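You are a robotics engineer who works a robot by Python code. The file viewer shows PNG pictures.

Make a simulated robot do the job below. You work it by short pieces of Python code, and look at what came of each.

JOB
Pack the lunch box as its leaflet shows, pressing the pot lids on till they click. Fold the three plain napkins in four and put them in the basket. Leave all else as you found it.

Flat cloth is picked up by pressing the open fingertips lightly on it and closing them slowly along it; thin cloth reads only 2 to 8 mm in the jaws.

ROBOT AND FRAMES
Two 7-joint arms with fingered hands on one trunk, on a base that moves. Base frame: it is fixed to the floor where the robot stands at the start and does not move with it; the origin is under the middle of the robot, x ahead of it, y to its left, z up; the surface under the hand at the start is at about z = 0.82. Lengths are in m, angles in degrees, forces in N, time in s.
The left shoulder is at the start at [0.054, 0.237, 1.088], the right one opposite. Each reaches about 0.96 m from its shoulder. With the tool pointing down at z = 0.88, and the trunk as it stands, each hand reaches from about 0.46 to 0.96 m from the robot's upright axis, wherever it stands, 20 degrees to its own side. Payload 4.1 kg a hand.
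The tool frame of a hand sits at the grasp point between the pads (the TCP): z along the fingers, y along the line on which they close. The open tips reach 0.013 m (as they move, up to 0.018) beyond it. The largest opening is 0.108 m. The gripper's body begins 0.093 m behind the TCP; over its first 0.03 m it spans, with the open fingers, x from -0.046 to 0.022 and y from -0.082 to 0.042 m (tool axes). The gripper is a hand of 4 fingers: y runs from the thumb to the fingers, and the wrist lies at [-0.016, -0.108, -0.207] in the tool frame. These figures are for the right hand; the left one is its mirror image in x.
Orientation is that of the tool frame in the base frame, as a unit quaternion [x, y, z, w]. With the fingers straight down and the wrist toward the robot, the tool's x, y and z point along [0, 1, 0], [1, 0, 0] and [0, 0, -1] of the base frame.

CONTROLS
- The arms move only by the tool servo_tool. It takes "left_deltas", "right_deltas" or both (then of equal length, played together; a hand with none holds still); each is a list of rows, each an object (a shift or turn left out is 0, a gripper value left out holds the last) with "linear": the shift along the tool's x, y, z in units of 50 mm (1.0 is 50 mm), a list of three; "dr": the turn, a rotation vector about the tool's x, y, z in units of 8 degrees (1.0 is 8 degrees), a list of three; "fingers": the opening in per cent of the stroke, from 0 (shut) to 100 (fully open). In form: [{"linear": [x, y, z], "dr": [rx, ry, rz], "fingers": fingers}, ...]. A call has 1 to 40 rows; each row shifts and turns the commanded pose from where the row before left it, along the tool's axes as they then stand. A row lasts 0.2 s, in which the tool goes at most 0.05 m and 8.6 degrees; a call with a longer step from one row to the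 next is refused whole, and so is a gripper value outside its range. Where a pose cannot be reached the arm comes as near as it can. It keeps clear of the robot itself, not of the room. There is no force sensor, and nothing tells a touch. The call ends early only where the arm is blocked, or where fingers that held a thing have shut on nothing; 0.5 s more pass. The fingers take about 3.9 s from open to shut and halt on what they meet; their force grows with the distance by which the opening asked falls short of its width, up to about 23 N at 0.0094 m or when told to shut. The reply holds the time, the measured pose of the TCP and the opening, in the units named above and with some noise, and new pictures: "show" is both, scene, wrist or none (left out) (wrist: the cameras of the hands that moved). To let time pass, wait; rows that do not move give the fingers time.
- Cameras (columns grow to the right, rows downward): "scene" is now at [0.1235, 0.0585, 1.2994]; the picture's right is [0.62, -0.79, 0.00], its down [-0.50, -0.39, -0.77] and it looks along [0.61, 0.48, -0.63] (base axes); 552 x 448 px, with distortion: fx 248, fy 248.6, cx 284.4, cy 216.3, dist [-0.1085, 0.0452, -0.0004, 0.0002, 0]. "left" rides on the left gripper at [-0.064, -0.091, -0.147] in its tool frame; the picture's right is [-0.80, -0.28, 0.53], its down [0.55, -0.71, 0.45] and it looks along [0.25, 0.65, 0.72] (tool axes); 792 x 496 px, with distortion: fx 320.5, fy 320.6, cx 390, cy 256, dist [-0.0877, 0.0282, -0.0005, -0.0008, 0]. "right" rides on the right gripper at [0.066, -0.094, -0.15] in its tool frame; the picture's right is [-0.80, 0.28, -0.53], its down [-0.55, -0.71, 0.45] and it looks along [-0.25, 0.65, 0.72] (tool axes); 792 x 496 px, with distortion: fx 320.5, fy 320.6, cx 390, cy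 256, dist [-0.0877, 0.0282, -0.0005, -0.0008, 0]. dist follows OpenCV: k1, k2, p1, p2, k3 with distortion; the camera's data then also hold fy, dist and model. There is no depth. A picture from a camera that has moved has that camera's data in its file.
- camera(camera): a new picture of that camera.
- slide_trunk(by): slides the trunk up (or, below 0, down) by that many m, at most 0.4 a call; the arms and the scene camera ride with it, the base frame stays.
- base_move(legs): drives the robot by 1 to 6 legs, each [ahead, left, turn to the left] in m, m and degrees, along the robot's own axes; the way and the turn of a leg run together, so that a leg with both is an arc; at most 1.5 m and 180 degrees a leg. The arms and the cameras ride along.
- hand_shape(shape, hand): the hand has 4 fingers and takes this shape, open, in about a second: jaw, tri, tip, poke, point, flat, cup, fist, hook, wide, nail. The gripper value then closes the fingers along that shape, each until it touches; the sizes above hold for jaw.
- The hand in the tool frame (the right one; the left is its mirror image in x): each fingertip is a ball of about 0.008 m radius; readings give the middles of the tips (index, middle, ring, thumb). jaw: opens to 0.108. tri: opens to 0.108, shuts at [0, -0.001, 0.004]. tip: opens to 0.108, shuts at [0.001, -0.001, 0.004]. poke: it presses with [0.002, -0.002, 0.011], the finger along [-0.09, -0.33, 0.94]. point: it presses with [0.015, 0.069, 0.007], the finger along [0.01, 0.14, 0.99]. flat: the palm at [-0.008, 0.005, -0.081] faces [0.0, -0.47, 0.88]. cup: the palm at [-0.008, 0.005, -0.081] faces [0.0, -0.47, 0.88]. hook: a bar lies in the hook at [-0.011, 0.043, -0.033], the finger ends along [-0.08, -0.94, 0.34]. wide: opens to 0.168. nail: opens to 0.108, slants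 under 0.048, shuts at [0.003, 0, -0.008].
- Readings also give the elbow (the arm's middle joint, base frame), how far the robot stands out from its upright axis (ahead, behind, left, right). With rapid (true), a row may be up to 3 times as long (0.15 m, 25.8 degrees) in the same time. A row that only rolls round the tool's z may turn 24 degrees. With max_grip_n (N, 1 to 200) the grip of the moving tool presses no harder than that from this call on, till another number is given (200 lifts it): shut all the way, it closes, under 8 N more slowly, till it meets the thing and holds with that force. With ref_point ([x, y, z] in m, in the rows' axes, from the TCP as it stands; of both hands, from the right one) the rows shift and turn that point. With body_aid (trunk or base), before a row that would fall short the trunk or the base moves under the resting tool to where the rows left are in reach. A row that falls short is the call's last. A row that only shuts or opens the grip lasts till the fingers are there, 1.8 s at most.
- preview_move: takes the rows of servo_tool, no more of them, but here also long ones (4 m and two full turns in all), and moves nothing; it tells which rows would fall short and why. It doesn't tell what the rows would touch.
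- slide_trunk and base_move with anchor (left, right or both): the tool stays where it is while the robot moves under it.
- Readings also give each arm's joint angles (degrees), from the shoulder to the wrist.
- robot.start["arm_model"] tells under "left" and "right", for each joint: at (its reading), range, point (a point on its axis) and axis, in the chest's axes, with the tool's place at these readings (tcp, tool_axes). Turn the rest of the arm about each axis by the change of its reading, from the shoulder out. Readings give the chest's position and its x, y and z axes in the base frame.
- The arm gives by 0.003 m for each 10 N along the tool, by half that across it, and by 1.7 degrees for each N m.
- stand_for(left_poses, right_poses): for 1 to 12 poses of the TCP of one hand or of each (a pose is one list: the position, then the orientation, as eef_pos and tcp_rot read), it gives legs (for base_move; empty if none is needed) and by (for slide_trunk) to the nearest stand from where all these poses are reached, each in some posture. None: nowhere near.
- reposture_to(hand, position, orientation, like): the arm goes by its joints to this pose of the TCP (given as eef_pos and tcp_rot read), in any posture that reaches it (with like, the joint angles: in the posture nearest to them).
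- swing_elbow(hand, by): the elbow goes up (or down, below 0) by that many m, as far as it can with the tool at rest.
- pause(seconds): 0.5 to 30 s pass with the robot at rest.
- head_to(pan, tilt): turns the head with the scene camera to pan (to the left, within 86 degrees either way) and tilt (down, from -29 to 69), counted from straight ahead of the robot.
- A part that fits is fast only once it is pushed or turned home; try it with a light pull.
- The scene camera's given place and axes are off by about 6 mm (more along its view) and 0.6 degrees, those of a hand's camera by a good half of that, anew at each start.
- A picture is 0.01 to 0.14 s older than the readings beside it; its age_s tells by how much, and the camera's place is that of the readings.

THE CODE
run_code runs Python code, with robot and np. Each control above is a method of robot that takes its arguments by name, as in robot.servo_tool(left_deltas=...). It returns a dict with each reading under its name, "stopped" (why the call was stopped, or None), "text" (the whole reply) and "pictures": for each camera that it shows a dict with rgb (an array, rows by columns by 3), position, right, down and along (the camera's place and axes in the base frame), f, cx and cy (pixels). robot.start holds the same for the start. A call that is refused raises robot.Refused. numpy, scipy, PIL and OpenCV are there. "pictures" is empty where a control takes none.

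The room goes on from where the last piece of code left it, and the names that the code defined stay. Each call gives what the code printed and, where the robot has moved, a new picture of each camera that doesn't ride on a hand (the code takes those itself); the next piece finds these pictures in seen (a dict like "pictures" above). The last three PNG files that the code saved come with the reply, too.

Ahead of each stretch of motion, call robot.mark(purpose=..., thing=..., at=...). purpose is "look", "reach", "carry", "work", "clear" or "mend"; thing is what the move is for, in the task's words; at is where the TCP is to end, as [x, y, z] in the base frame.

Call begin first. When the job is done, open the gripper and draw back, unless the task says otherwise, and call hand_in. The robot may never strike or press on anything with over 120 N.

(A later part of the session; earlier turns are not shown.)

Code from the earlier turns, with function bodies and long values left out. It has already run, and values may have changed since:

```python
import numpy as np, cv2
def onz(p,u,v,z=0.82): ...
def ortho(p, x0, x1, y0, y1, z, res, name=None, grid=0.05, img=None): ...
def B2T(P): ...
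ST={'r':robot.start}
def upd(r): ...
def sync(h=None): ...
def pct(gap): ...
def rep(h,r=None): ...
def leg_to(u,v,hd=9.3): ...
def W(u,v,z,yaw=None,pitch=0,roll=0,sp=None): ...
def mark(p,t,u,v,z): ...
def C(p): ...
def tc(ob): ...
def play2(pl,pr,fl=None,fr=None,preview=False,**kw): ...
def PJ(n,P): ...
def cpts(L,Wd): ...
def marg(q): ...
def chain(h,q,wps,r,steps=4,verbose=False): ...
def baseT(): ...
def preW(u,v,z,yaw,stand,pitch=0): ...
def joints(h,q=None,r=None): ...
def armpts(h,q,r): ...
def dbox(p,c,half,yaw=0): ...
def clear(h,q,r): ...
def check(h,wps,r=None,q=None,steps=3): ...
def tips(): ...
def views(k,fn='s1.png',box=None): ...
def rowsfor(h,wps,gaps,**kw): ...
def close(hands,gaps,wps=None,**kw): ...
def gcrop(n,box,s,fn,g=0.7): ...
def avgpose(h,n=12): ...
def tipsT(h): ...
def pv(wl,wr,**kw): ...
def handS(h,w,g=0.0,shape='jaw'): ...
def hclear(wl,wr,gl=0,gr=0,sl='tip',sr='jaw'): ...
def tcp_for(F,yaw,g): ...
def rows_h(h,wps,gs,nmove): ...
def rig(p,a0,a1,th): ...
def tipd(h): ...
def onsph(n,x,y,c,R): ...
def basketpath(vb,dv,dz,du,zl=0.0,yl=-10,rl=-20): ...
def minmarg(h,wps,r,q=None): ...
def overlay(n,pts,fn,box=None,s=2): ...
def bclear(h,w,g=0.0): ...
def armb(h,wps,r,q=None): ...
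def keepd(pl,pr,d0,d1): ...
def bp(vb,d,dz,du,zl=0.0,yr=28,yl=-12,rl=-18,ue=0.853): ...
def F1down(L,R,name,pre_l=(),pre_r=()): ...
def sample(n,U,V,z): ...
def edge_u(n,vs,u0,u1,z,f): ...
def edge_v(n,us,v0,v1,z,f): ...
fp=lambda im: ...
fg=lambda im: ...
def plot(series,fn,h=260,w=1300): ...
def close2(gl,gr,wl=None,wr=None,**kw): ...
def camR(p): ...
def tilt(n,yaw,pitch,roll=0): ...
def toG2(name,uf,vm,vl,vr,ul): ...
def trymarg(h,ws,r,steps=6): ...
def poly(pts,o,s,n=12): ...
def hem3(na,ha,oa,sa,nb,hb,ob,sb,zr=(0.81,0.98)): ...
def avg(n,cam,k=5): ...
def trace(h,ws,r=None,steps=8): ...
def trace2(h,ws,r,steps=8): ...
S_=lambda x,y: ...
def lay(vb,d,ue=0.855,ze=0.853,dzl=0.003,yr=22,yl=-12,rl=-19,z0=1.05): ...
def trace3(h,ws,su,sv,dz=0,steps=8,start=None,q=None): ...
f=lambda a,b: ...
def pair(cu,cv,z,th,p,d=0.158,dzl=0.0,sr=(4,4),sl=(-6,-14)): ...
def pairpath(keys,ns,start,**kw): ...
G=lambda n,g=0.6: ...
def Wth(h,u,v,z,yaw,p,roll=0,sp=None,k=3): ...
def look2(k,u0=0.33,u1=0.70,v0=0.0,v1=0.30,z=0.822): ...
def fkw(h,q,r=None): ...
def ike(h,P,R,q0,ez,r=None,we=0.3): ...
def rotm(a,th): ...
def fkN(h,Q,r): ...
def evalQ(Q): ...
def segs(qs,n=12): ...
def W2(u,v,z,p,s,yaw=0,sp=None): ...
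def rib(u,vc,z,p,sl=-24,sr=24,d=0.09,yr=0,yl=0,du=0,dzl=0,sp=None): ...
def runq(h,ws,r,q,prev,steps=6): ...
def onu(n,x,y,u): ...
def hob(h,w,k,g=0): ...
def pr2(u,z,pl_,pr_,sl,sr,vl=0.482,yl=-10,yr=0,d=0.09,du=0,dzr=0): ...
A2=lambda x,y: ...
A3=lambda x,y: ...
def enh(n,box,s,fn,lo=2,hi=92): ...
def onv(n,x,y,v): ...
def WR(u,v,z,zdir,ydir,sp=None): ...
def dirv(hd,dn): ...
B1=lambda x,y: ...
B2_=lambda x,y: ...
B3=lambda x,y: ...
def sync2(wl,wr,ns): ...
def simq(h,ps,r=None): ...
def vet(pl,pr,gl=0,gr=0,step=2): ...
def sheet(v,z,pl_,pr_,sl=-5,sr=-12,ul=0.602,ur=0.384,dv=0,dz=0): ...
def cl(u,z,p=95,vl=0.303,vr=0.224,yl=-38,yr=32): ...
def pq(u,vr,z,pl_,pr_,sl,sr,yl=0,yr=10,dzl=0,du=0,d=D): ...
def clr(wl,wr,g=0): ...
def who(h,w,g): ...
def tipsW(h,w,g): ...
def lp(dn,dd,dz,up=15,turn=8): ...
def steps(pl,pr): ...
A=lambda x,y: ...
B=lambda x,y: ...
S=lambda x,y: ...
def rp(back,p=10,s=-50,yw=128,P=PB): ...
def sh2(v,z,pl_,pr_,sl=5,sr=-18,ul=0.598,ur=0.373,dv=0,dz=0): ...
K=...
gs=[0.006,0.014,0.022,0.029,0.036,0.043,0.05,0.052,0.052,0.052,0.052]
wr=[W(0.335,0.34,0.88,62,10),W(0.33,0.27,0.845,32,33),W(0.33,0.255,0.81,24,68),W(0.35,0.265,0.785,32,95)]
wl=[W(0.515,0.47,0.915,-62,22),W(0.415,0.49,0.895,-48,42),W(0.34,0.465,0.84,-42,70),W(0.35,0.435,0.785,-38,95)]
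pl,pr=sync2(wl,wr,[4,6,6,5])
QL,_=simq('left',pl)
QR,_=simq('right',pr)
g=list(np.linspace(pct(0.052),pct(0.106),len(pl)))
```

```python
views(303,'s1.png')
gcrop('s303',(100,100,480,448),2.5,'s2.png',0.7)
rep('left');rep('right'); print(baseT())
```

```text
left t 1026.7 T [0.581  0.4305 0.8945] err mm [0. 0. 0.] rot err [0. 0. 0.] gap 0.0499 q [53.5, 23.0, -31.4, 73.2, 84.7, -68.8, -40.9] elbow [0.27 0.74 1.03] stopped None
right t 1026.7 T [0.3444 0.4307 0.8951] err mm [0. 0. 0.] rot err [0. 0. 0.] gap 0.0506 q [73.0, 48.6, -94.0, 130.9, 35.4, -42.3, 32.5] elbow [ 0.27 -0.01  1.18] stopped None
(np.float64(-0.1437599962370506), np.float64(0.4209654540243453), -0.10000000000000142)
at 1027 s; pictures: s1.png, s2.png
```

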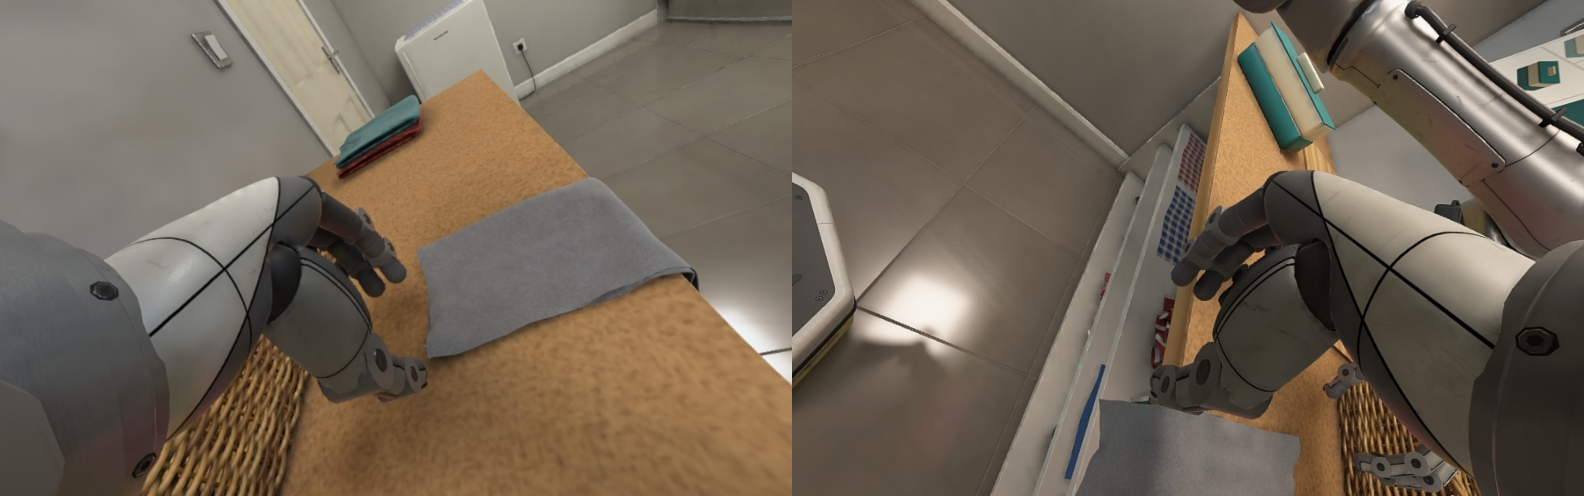

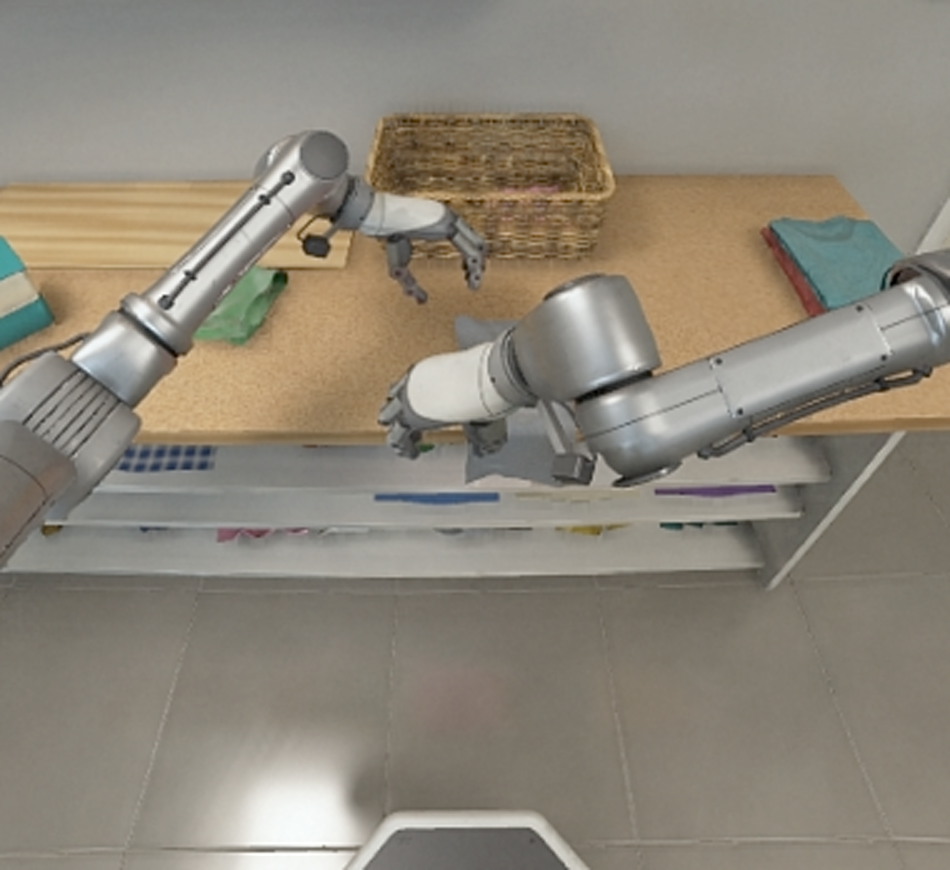

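```python
print(B2T(pl[-1][0]),B2T(pr[-1][0]),steps(pl,pr)); vet(pl,pr,0.1,0.1)
mark('reach','grey napkin',0.35,0.35,0.785)
play2(pl,pr,g,g)
views(304,'s1.png')
gcrop('s304',(170,200,400,380),4,'s2.png',0.7)
```

```text
[0.35  0.435 0.785] [0.35  0.265 0.785] [(np.float64(0.022), np.float64(5.1)), (np.float64(0.027), np.float64(6.3))]
marg 16 9 err 0.0 0.0 arm-arm 0.118 {'table': 0.036, 'basket': 0.071} d 0.17 0.241 qL [  8.  21. -63.  79.  34.  70. -20.] qR [ -8.   2. -10.  70. -19.  74.  23.]
left t 1031.5 T [0.3503 0.4351 0.7849] err mm [ 0.3  0.1 -0.1] rot err [ 0.2 -0.5 -0.2] gap 0.1072 q [8.5, 21.0, -63.5, 78.6, 34.1, 70.7, -19.7] elbow [-0.    0.77  0.84] stopped None
right t 1031.5 T [0.3498 0.2644 0.7835] err mm [-0.2 -0.6 -1.5] rot err [0.3 0.2 0. ] gap 0.1057 q [-8.1, 7.2, -18.0, 72.0, -8.8, 71.8, 17.0] elbow [-0.1   0.14  0.82] stopped None
at 1031 s; pictures: scene, s1.png, s2.png
```

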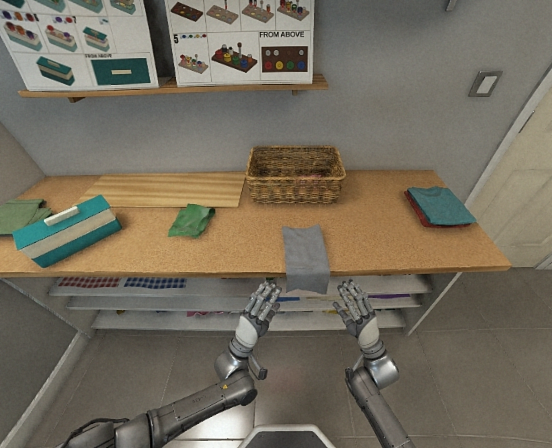

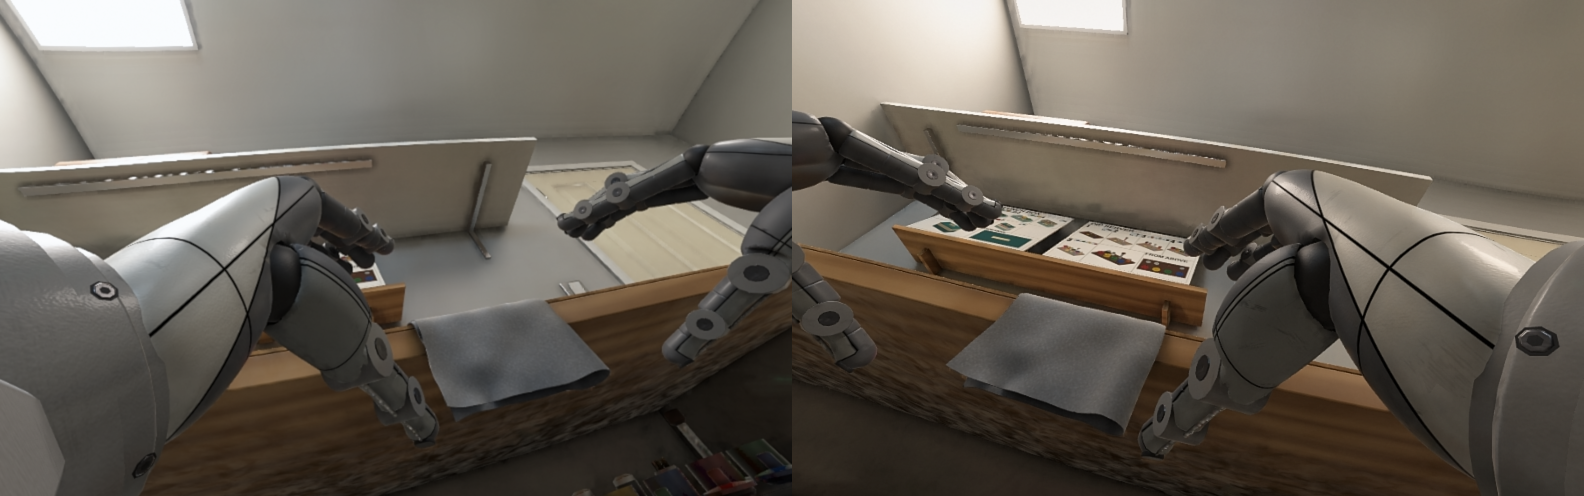

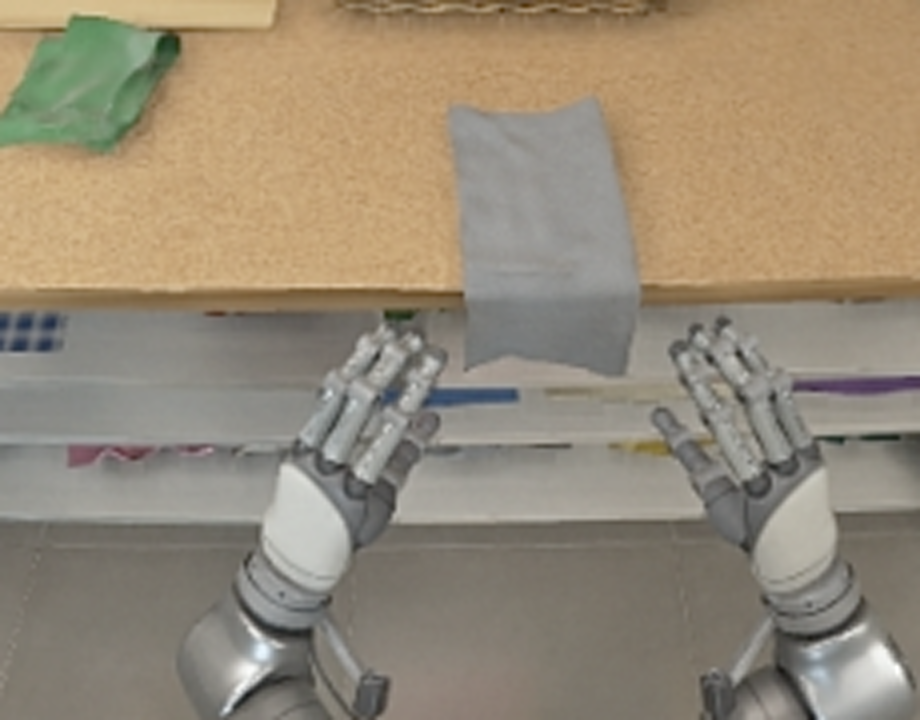

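```python
avg('a304','left',4);avg('b304','right',4)
gcrop('a304',(400,280,640,440),5,'s1.png',0.6)
gcrop('b304',(140,280,380,440),5,'s2.png',0.6)
```

```text
at 1031 s; pictures: s1.png, s2.png
```

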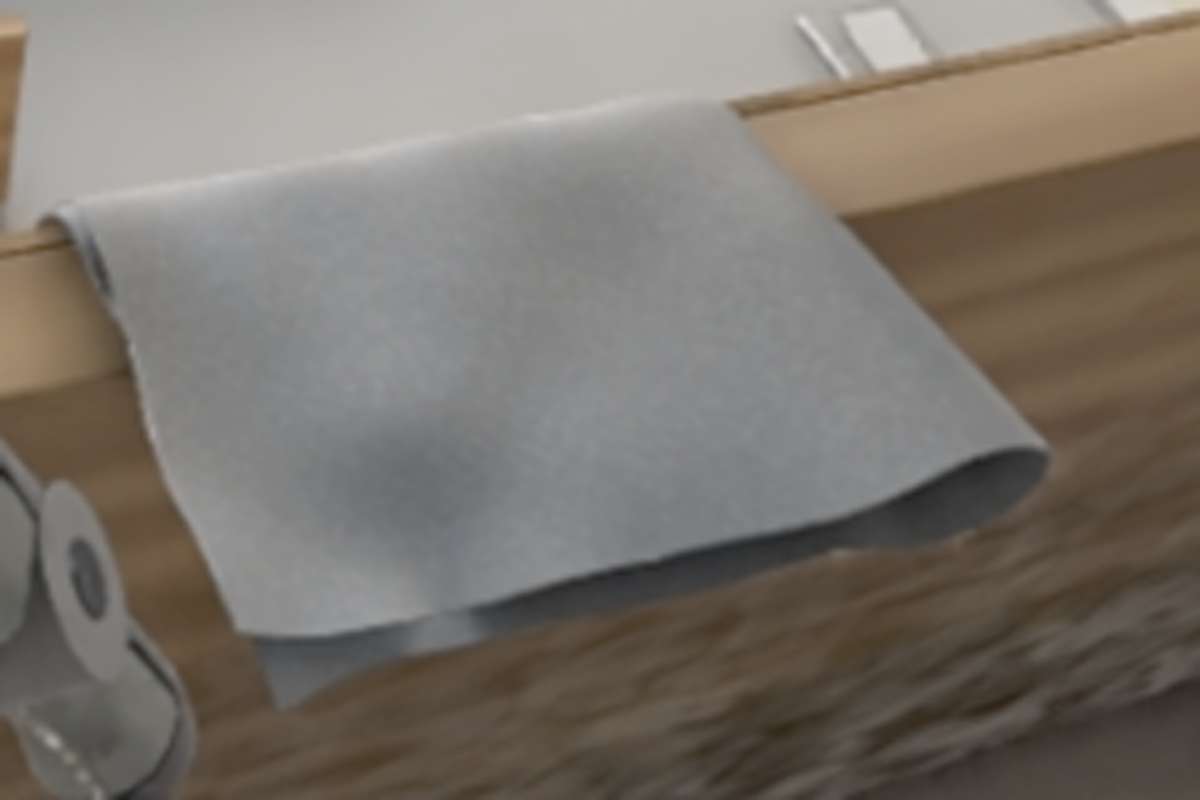

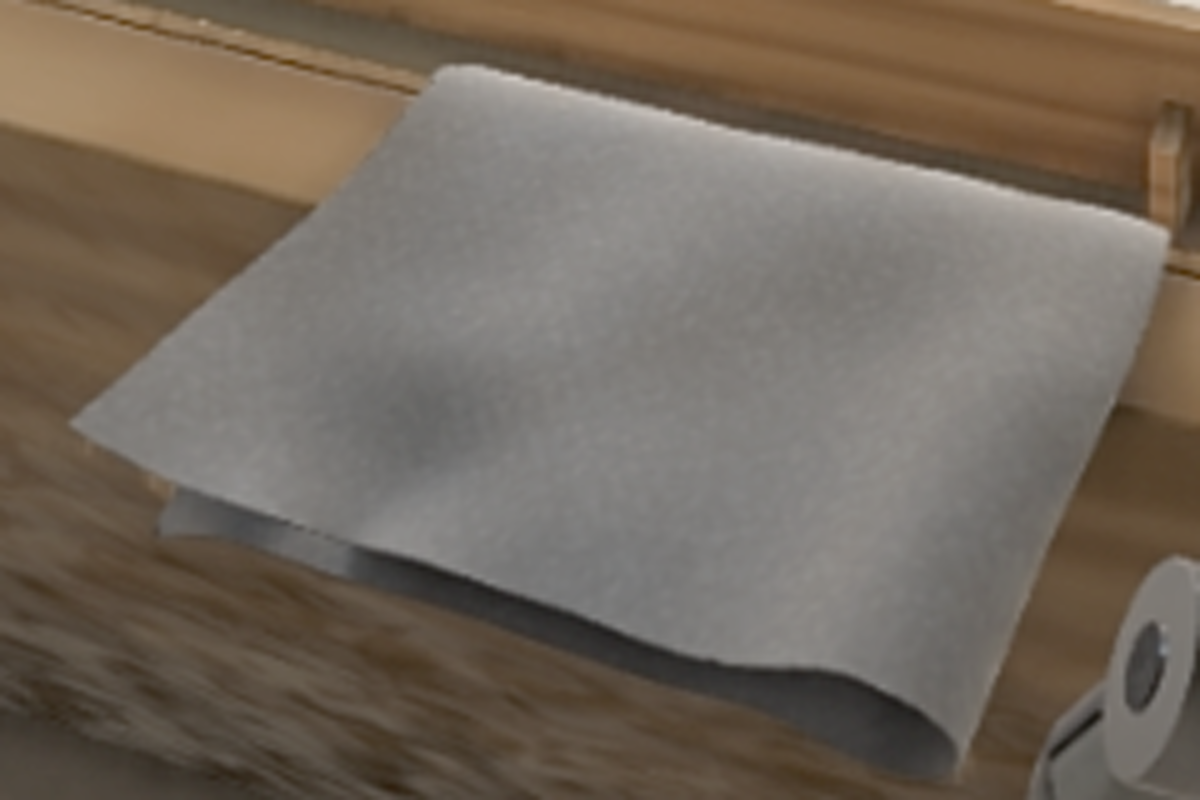

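```python
A=lambda x,y:('a304',400+(x+.5)/5-.5,280+(y+.5)/5-.5)
B=lambda x,y:('b304',140+(x+.5)/5-.5,280+(y+.5)/5-.5)
tc([A(236,631),B(71,425)])
tc([A(282,711),B(160,535)])
tc([A(1047,460),B(955,765)])
tc([A(830,553),B(620,665)])
tc([A(460,612),B(355,545)])
print(tipsT('left'),tipsT('right'))
```

```text
[0.3912 0.4091 0.7401] [array([0.8, 2.7]), array([ 1.2, -2.5])]
[0.4091 0.4011 0.7354] [array([0.7, 2.3]), array([ 1. , -2.1])]
[0.3952 0.2862 0.7347] [array([2.5, 4.4]), array([ 1.4, -5.9])]
[0.3936 0.3272 0.7324] [array([0.8, 1.6]), array([ 0.7, -1.9])]
[0.4066 0.3737 0.7409] [array([0.9, 2.4]), array([ 1. , -2.5])]
[[0.3427 0.4278 0.8451]
 [0.3551 0.4431 0.8452]
 [0.3629 0.4603 0.8454]
 [0.3618 0.4372 0.7256]] [[0.3447 0.2711 0.8434]
 [0.3541 0.2563 0.8452]
 [0.3608 0.2377 0.8443]
 [0.36   0.2624 0.7245]]
at 1031 s; pictures: none, as the robot has not moved
```

```python
c2=lambda u,z,p=95: cl(u,z,p,0.387,0.307)
K=[(W(0.366,0.403,0.779,-38,95),W(0.366,0.292,0.779,32,95)),c2(0.387,0.7775),c2(0.411,0.778)]
pl,pr=sync2([k[0] for k in K],[k[1] for k in K],[3,2,3])
print(steps(pl,pr)); vet(pl,pr,0.106,0.106,1)
print(tipsW('left',K[-1][0],0.106),tipsW('right',K[-1][1],0.106))
print(clr(*K[-1],0.106))
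play2(pl,pr,preview=True)
```

```text
[(np.float64(0.014), np.float64(0.0)), (np.float64(0.014), np.float64(0.0))]
marg 35 26 err 0.0 0.0 arm-arm 0.047 {'table': 0.012} d 0.078 0.149 qL [ 17.  12. -64.  65.  37.  72. -17.] qR [  1.   3. -19.  62.  -8.  71.  14.]
[[0.40440964 0.38072779 0.8391165 ]
 [0.4161072  0.3957     0.8391165 ]
 [0.42404906 0.41233747 0.83876788]
 [0.42182676 0.38722637 0.7164974 ]] [[0.40510136 0.31392673 0.8391165 ]
 [0.41516983 0.29781381 0.8391165 ]
 [0.42132909 0.28043734 0.83876788]
 [0.42174379 0.30564317 0.7164974 ]]
(np.float64(0.27586884945305845), np.float64(0.2783943566454252), np.float64(0.04913166600627038))
['every row is in reach', 'left fingertips at the last pose, as now bent (base frame): [[0.338, 0.441, 0.838], [0.347, 0.458, 0.838], [0.352, 0.475, 0.839], [0.354, 0.451, 0.718]]']
at 1031 s; pictures: scene
```

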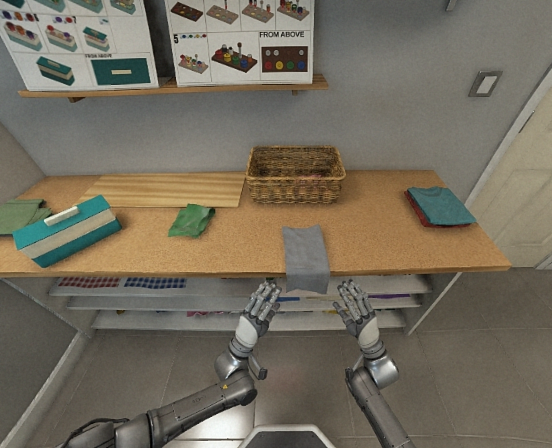

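```python
mark('reach','grey napkin',0.411,0.347,0.778)
play2(pl,pr)
views(305,'s1.png')
print(tipsT('left'),tipsT('right'))
```

```text
left t 1033.6 T [0.411  0.387  0.7774] err mm [ 0.  -0.  -0.6] rot err [ 0.3 -0.2 -0.2] gap 0.1072 q [17.1, 12.6, -64.4, 64.7, 37.6, 72.3, -17.9] elbow [0.06 0.71 0.85] stopped None
right t 1033.6 T [0.4101 0.3075 0.7771] err mm [-0.9  0.5 -0.9] rot err [0.1 0.3 0.2] gap 0.1057 q [1.2, 5.1, -22.1, 62.9, -3.8, 70.8, 11.9] elbow [-0.04  0.16  0.82] stopped None
[[0.4044 0.3806 0.8376]
 [0.4161 0.3948 0.8377]
 [0.4239 0.4119 0.838 ]
 [0.4223 0.3892 0.7181]] [[0.4052 0.3143 0.837 ]
 [0.4146 0.2995 0.8388]
 [0.4213 0.281  0.838 ]
 [0.4201 0.3053 0.7181]]
at 1034 s; pictures: scene, s1.png
```

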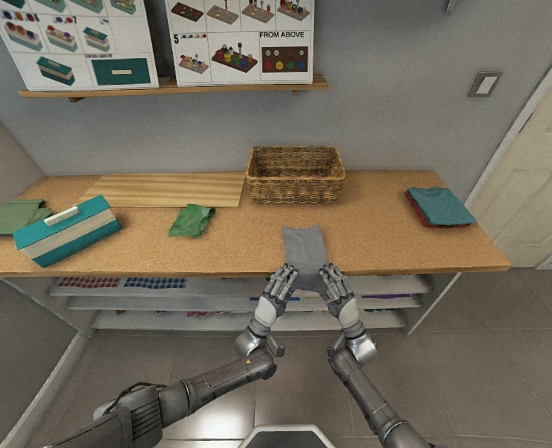

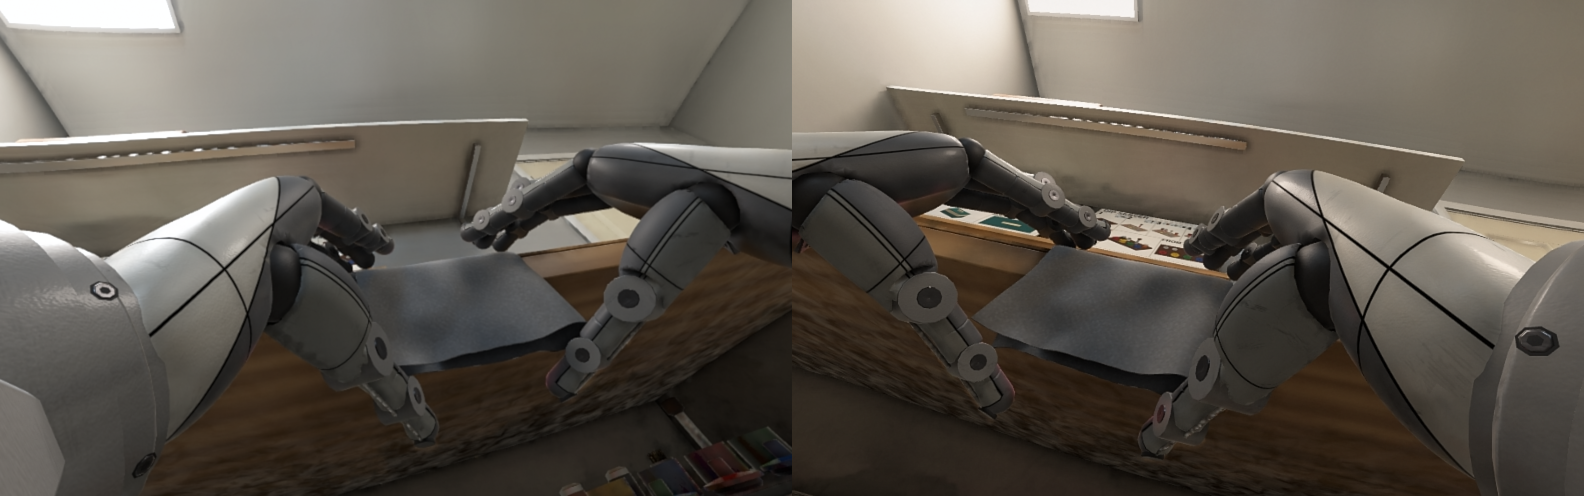

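```python
K=[c2(0.408,0.791),c2(0.391,0.7965),c2(0.371,0.8015)]
pl,pr=sync2([k[0] for k in K],[k[1] for k in K],[3,3,3])
gs=np.interp(np.arange(1,10),[0,3,6,9],[0.106,0.10,0.085,0.065])
print(steps(pl,pr)); vet(pl,pr,0.085,0.085,1)
g=[pct(x) for x in gs]
mark('reach','grey napkin',0.371,0.347,0.8015)
play2(pl,pr,g,g)
views(306,'s1.png')
gcrop('s306',(230,210,390,350),5,'s2.png',0.7)
print(tipsT('left'),tipsT('right'))
```

```text
[(np.float64(0.007), np.float64(0.0)), (np.float64(0.007), np.float64(0.0))]
marg 36 28 err 0.0 0.0 arm-arm 0.048 {'table': 0.007} d 0.08 0.08 qL [ 11.  16. -63.  78.  36.  67. -22.] qR [ -6.   6. -22.  75.  -7.  66.  13.]
left t 1036.0 T [0.3711 0.387  0.8009] err mm [ 0.1  0.  -0.6] rot err [ 0.4 -0.1 -0.1] gap 0.0719 q [11.2, 16.3, -63.2, 77.9, 35.3, 66.3, -22.3] elbow [0.02 0.74 0.84] stopped None
right t 1036.0 T [0.3701 0.3066 0.8002] err mm [-0.9 -0.4 -1.3] rot err [0.2 0.3 0.2] gap 0.0593 q [-5.7, 8.9, -26.4, 76.0, -1.2, 65.3, 9.3] elbow [-0.09  0.14  0.82] stopped None
[[0.3662 0.3804 0.8546]
 [0.3775 0.3944 0.8401]
 [0.3852 0.4112 0.8433]
 [0.3779 0.3864 0.7636]] [[0.3673 0.3148 0.8391]
 [0.3762 0.2989 0.8383]
 [0.3822 0.2814 0.8374]
 [0.3768 0.3074 0.766 ]]
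at 1036 s; pictures: scene, s1.png, s2.png
```

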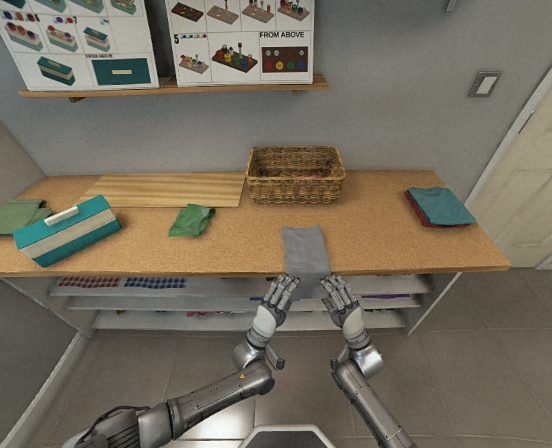

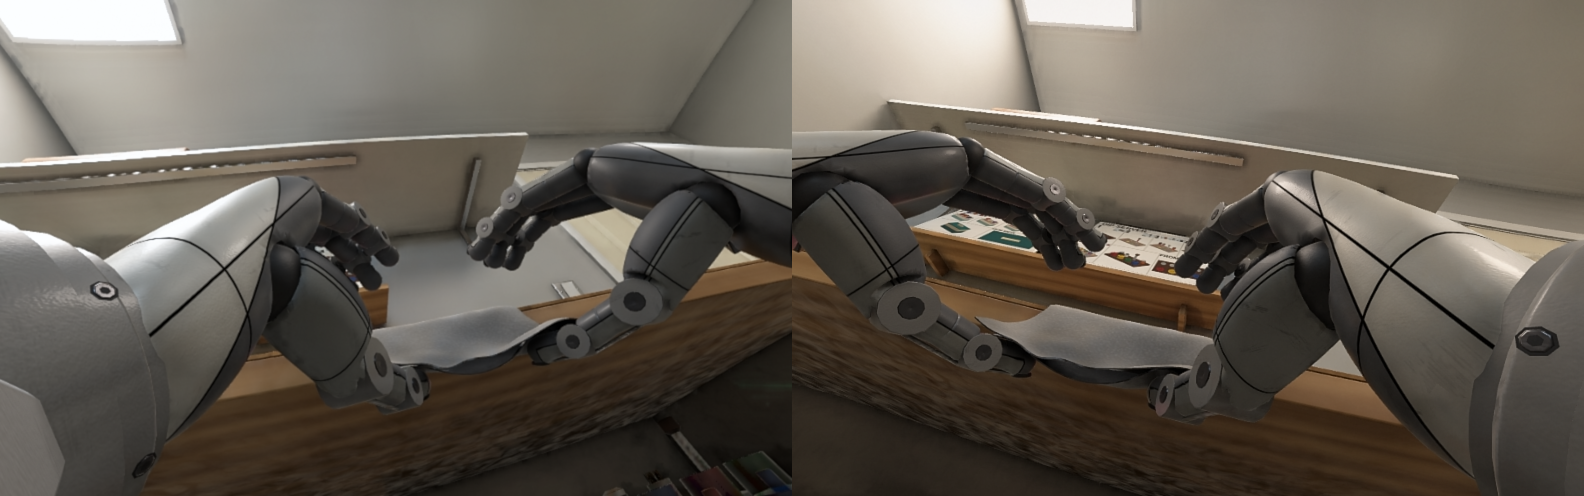

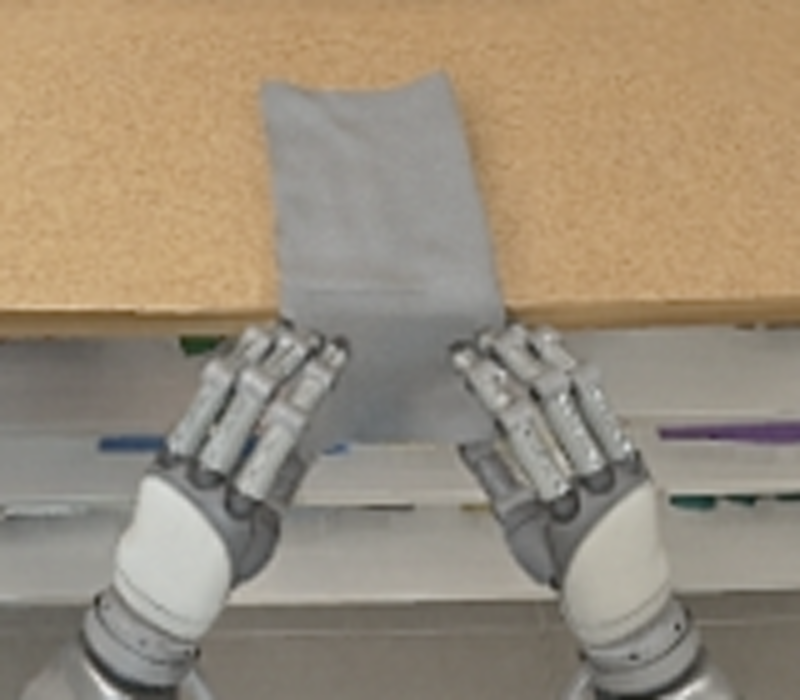

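```python
avg('a306','left',4);avg('b306','right',4)
gcrop('a306',(380,280,620,420),5,'s1.png',0.55)
gcrop('b306',(160,280,400,420),5,'s2.png',0.55)
```

```text
at 1036 s; pictures: s1.png, s2.png
```

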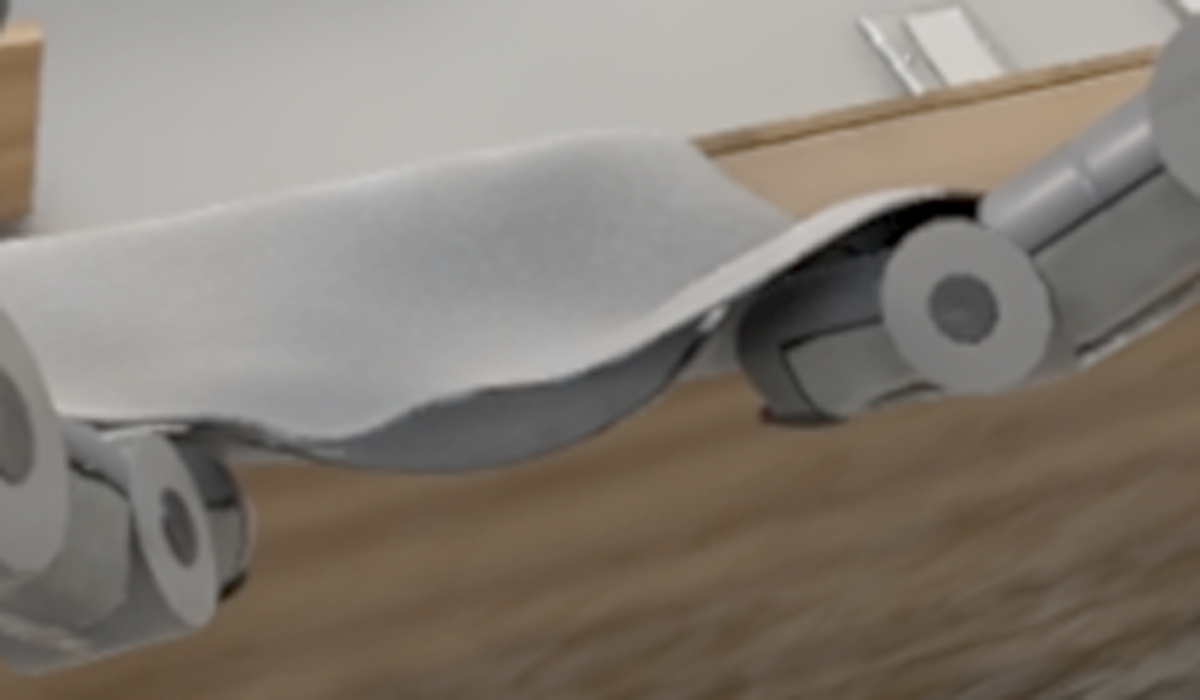

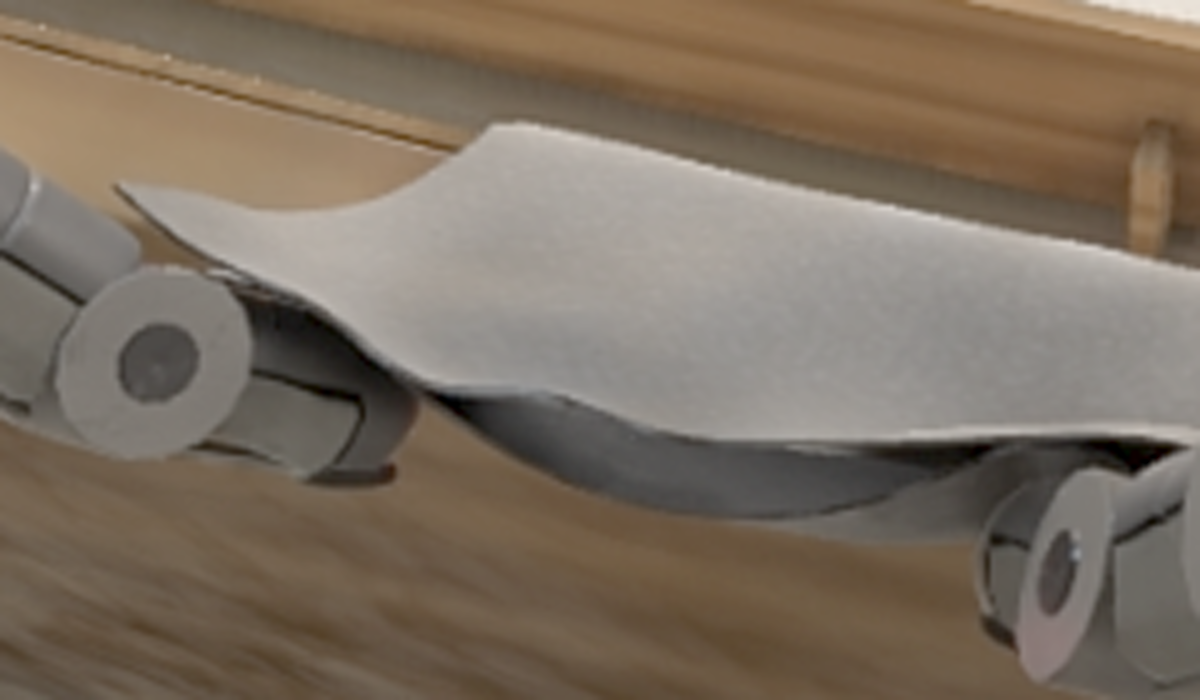

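```python
K=[c2(0.365,0.810,92),c2(0.360,0.814,90),c2(0.360,0.814,90)]
pl,pr=sync2([k[0] for k in K],[k[1] for k in K],[5,6,3])
gs=np.interp(np.arange(1,15),[0,11,14],[0.06,0.0,0.0])
print(steps(pl,pr)); vet(pl,pr,0.02,0.02,2)
g=[pct(x) for x in gs]
mark('reach','grey napkin',0.36,0.347,0.814)
play2(pl,pr,g,g,max_grip_n=20)
views(307,'s1.png')
gcrop('s307',(230,210,390,350),5,'s2.png',0.7)
print(tipd('left'),tipd('right'))
```

```text
[(np.float64(0.003), np.float64(0.6)), (np.float64(0.003), np.float64(0.6))]
marg 40 32 err 0.0 0.0 arm-arm 0.043 {'table': 0.019} d 0.08 0.08 qL [  7.  19. -61.  88.  37.  56. -26.] qR [-10.  10. -26.  85.  -4.  56.  10.]
left t 1039.6 T [0.36   0.3869 0.8134] err mm [-0.  -0.1 -0.6] rot err [ 0.2 -0.2 -0.1] gap 0.0 q [7.3, 19.1, -60.9, 88.4, 36.6, 55.5, -25.7] elbow [-0.01  0.76  0.84] stopped None
right t 1039.6 T [0.359  0.3066 0.8136] err mm [-1.  -0.4 -0.4] rot err [0.5 0.1 0.2] gap 0.0 q [-9.5, 12.3, -28.6, 85.9, 0.5, 55.6, 8.0] elbow [-0.12  0.11  0.83] stopped None
(array([[0.3566, 0.377 , 0.8156],
       [0.3694, 0.3908, 0.8166],
       [0.3776, 0.4074, 0.8139],
       [0.3627, 0.3834, 0.8017]]), array([0.0165, 0.0179])) (array([[0.3582, 0.3174, 0.8175],
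       [0.3692, 0.2998, 0.8187],
       [0.3751, 0.2843, 0.8141],
       [0.3618, 0.3092, 0.8067]]), array([0.014 , 0.0169]))
at 1040 s; pictures: scene, s1.png, s2.png
```

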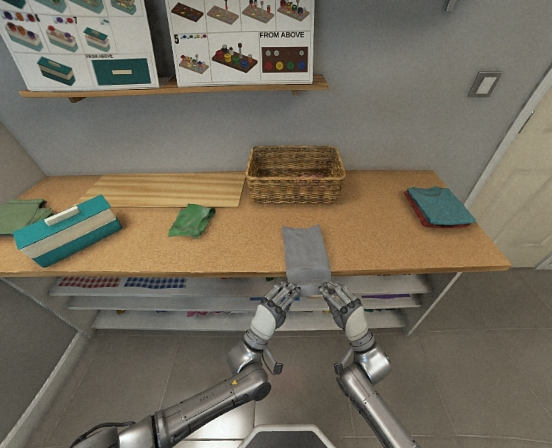

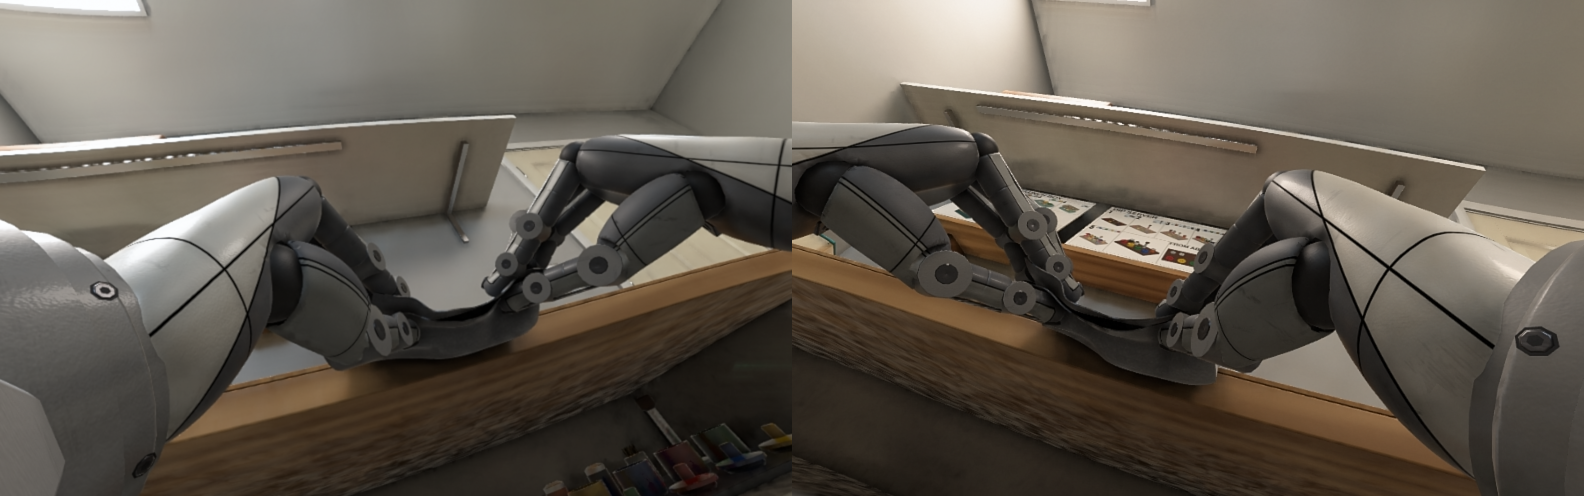

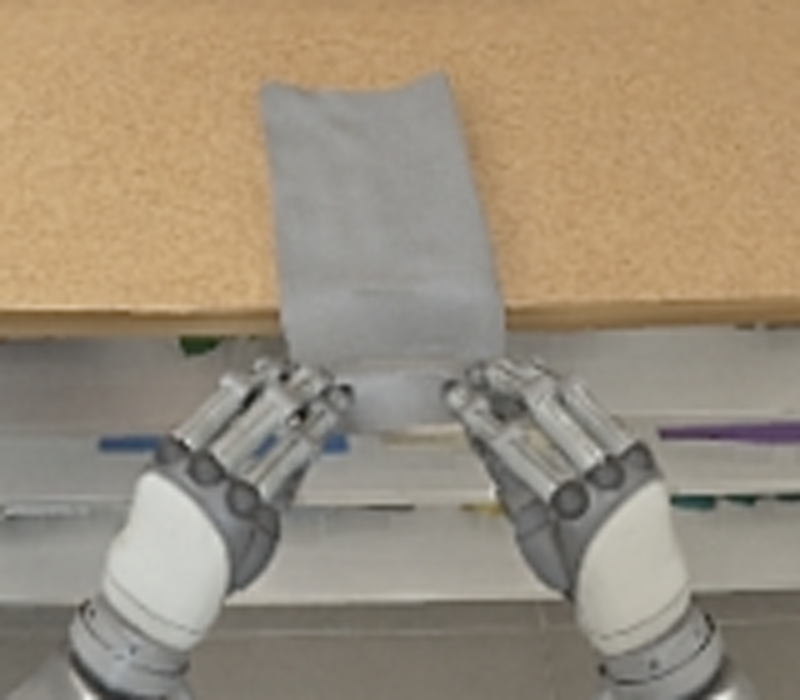

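```python
D=0.08
K=[rib(0.380,0.347,0.875,82,-35,30,D),rib(0.45,0.348,0.965,70,-32,28,D),rib(0.53,0.355,1.06,60,-30,27,D),rib(0.56,0.39,1.14,58,-29,25,D),rib(0.575,0.44,1.205,58,-27,25,D)]
pl,pr=sync2([k[0] for k in K],[k[1] for k in K],[5,5,5,4,5])
print(steps(pl,pr)); vet(pl,pr,0,0,1)
play2(pl,pr,preview=True)
print(ST['r']['chest position'])
```

```text
[(np.float64(0.026), np.float64(2.5)), (np.float64(0.026), np.float64(2.4))]
marg 0 23 err 0.0 0.0 arm-arm 0.043 {'table': 0.029} d 0.08 0.08 qL [ 40. -15.   4. 118.   6. -60.   2.] qR [ 40.   0. -17. 114.  -7. -54.  31.]
['every row is in reach', 'left fingertips at the last pose, as now bent (base frame): [[0.492, 0.557, 1.208], [0.496, 0.572, 1.204], [0.495, 0.591, 1.199], [0.485, 0.563, 1.196]]']
[-0.2095, 0.3911, 1.2064]
at 1040 s; pictures: scene
```

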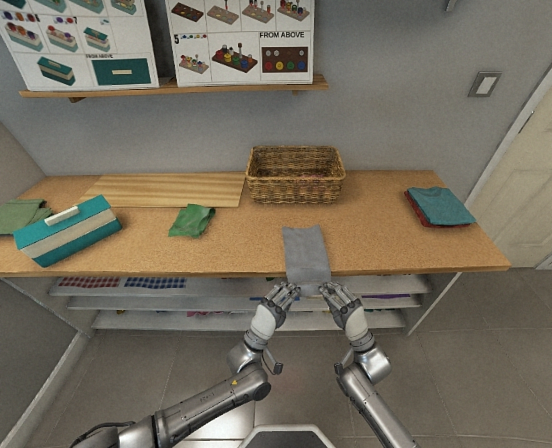

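```python
QL,el=simq('left',pl)
for q in QL[::2]: print(q.round(),round(marg(q)))
print([j['range'] for j in robot.start['arm_model']['left']['joints']] if 'joints' in robot.start['arm_model']['left'] else robot.start['arm_model']['left'].keys())
```

```text
[  6.  19. -59.  92.  38.  52. -27.] 42
[  3.  19. -55.  99.  41.  43. -30.] 42
[  1.  17. -49. 106.  44.  32. -34.] 38
[ -3.   9. -40. 113.  47.  15. -38.] 31
[ -5.  -5. -28. 117.  42.  -5. -37.] 18
[ -1. -17. -20. 118.  32. -20. -32.] 6
[  7. -23. -14. 117.  20. -29. -23.] 0
[ 16. -23. -11. 115.   8. -36.  -9.] 0
[ 23. -23.  -7. 116.   6. -43.  -5.] 0
[ 30. -21.  -3. 117.   5. -50.  -2.] 2
[ 35. -19.   0. 117.   5. -54.  -0.] 4
[ 39. -16.   2. 118.   6. -58.   1.] 7
dict_keys(['at', 'range', 'point', 'axis', 'slides', 'tcp', 'tool_axes'])
at 1040 s; pictures: none, as the robot has not moved
```

```python
mark('carry','grey napkin',0.575,0.44,1.205)
play2(pl,pr)
views(308,'s1.png')
gcrop('s308',(190,60,390,260),4,'s2.png',0.7)
print(tipd('left'),tipd('right'))
```

```text
left t 1046.4 T [0.5735 0.4798 1.2063] err mm [-1.5 -0.2  1.3] rot err [ 0.1 -0.5 -0.1] gap 0.0 q [40.1, 19.4, -23.6, 117.3, -3.9, -50.6, 49.0] elbow [0.21 0.74 0.95] stopped None
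right t 1046.4 T [0.575  0.3996 1.2039] err mm [ 0.  -0.4 -1.1] rot err [ 0.   0.1 -0.1] gap 0.0 q [42.1, 12.9, -26.0, 114.3, -10.5, -53.8, 48.5] elbow [0.22 0.15 0.95] stopped None
(array([[0.5758, 0.4694, 1.2091],
       [0.5823, 0.4841, 1.2047],
       [0.5851, 0.5033, 1.1996],
       [0.5718, 0.477 , 1.1973]]), array([0.0146, 0.0147])) (array([[0.5784, 0.4099, 1.2081],
       [0.5856, 0.3916, 1.2034],
       [0.5851, 0.3751, 1.1977],
       [0.574 , 0.4017, 1.1964]]), array([0.0149, 0.0169]))
at 1047 s; pictures: scene, s1.png, s2.png
```

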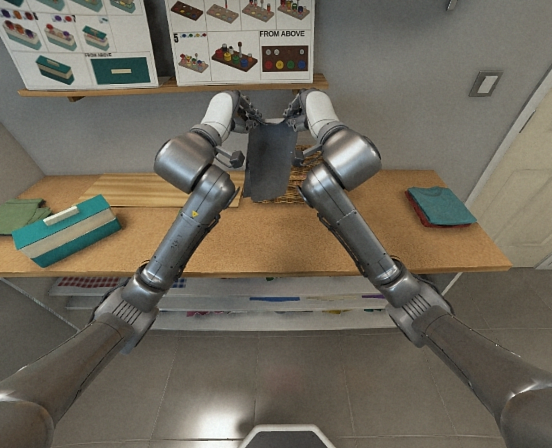

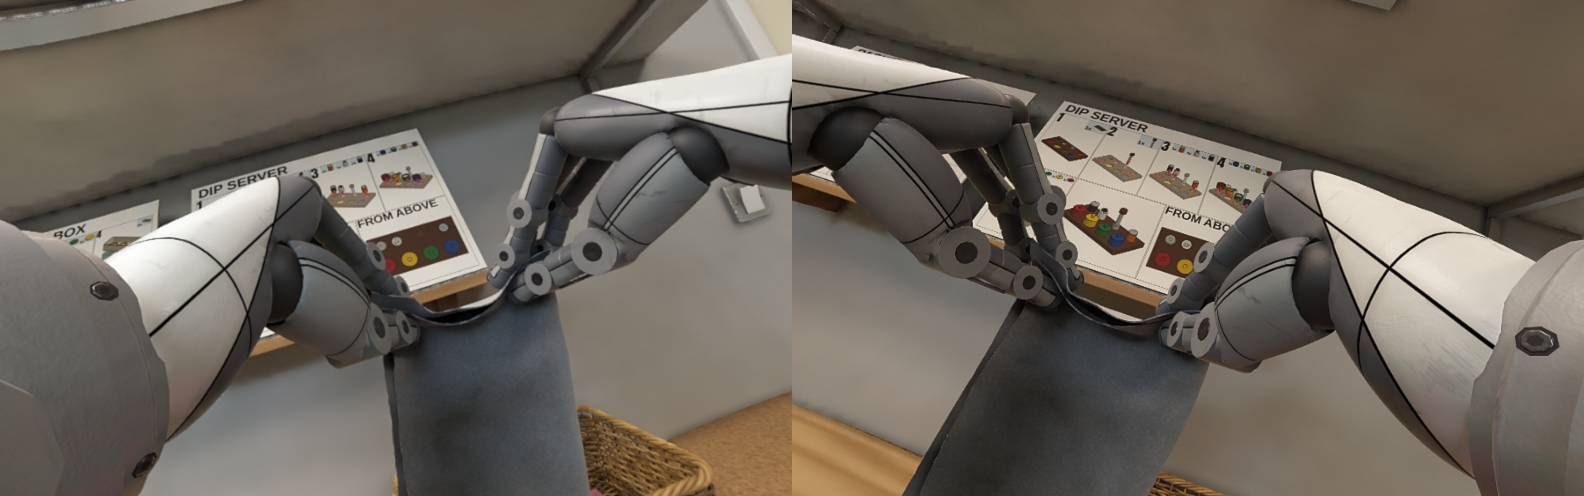

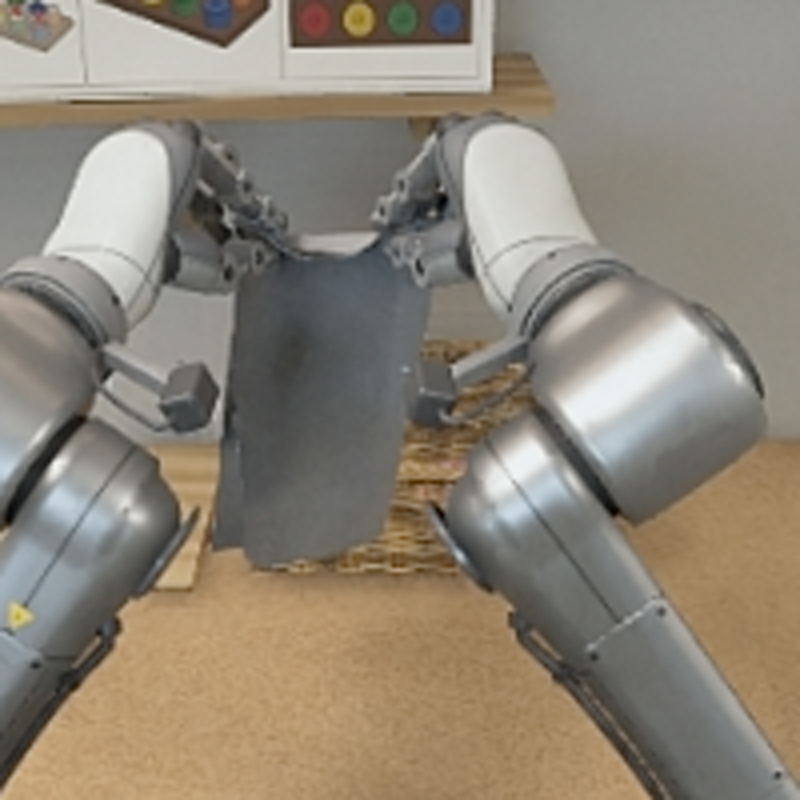

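```python
avg('s308','scene',5)
gcrop('s308',(225,110,315,215),8,'s2.png',0.6)
for x,y in [(243,197),(254,202),(284.5,195)]:
    print([onu(C('s308'),x,y,u).round(3) for u in (0.55,0.58,0.61)])
print(PJ('s308',[0.585,0.505,0.95]),PJ('s308',[0.585,0.375,0.95]))
```

```text
[array([0.55 , 0.523, 0.975]), array([0.58 , 0.533, 0.952]), array([0.61 , 0.539, 0.928])]
[array([0.55 , 0.497, 0.956]), array([0.58 , 0.502, 0.932]), array([0.61 , 0.506, 0.908])]
[array([0.55 , 0.409, 0.98 ]), array([0.58 , 0.408, 0.957]), array([0.61 , 0.408, 0.934])]
[[253.58334985 198.22125812]] [[296.59660491 197.72032448]]
at 1047 s; pictures: s2.png
```

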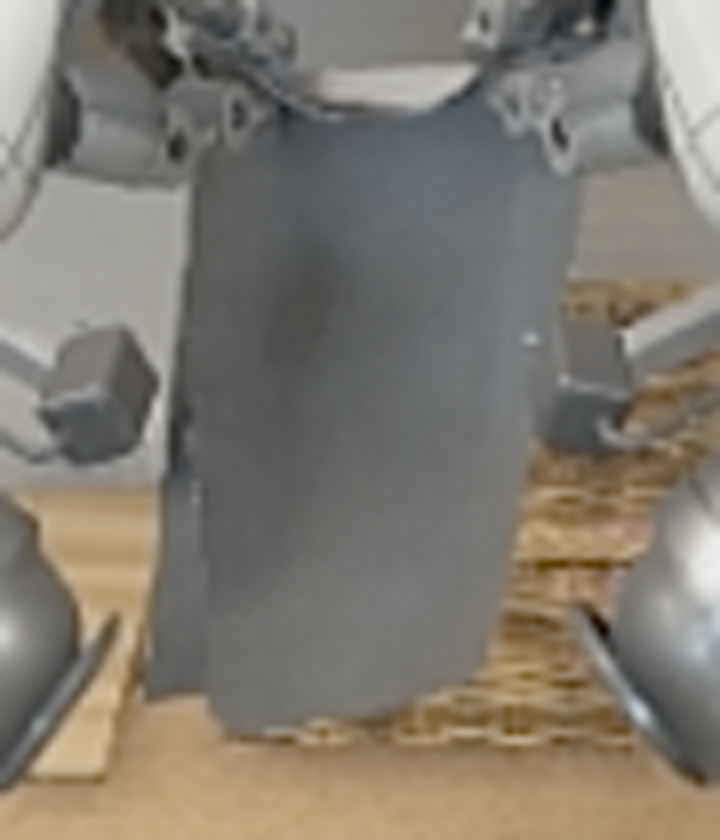

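```python
mark('carry','grey napkin',0.734,0.44,1.205)
r=upd(robot.base_move(legs=[leg_to(0.015,0.42)])); sync()
print(baseT(),r['stopped']); rep('left');rep('right')
views(309,'s1.png')
gcrop('s309',(190,80,400,300),4,'s2.png',0.7)
print(tipd('left')[1],tipd('right')[1])
```

```text
(np.float64(0.011950555636064017), np.float64(0.4182665588114705), -0.6000000000000014) None
left t 1049.5 T [0.7316 0.4772 1.2059] err mm [0. 0. 0.] rot err [0. 0. 0.] gap 0.0 q [40.1, 19.4, -23.7, 117.5, -3.8, -51.0, 49.1] elbow [0.37 0.74 0.95] stopped None
right t 1049.5 T [0.7332 0.397  1.2043] err mm [0. 0. 0.] rot err [0. 0. 0.] gap 0.0 q [42.1, 12.9, -26.0, 114.4, -10.5, -53.7, 48.4] elbow [0.37 0.14 0.95] stopped None
[0.0145 0.0142] [0.0149 0.017 ]
at 1051 s; pictures: scene, s1.png, s2.png
```

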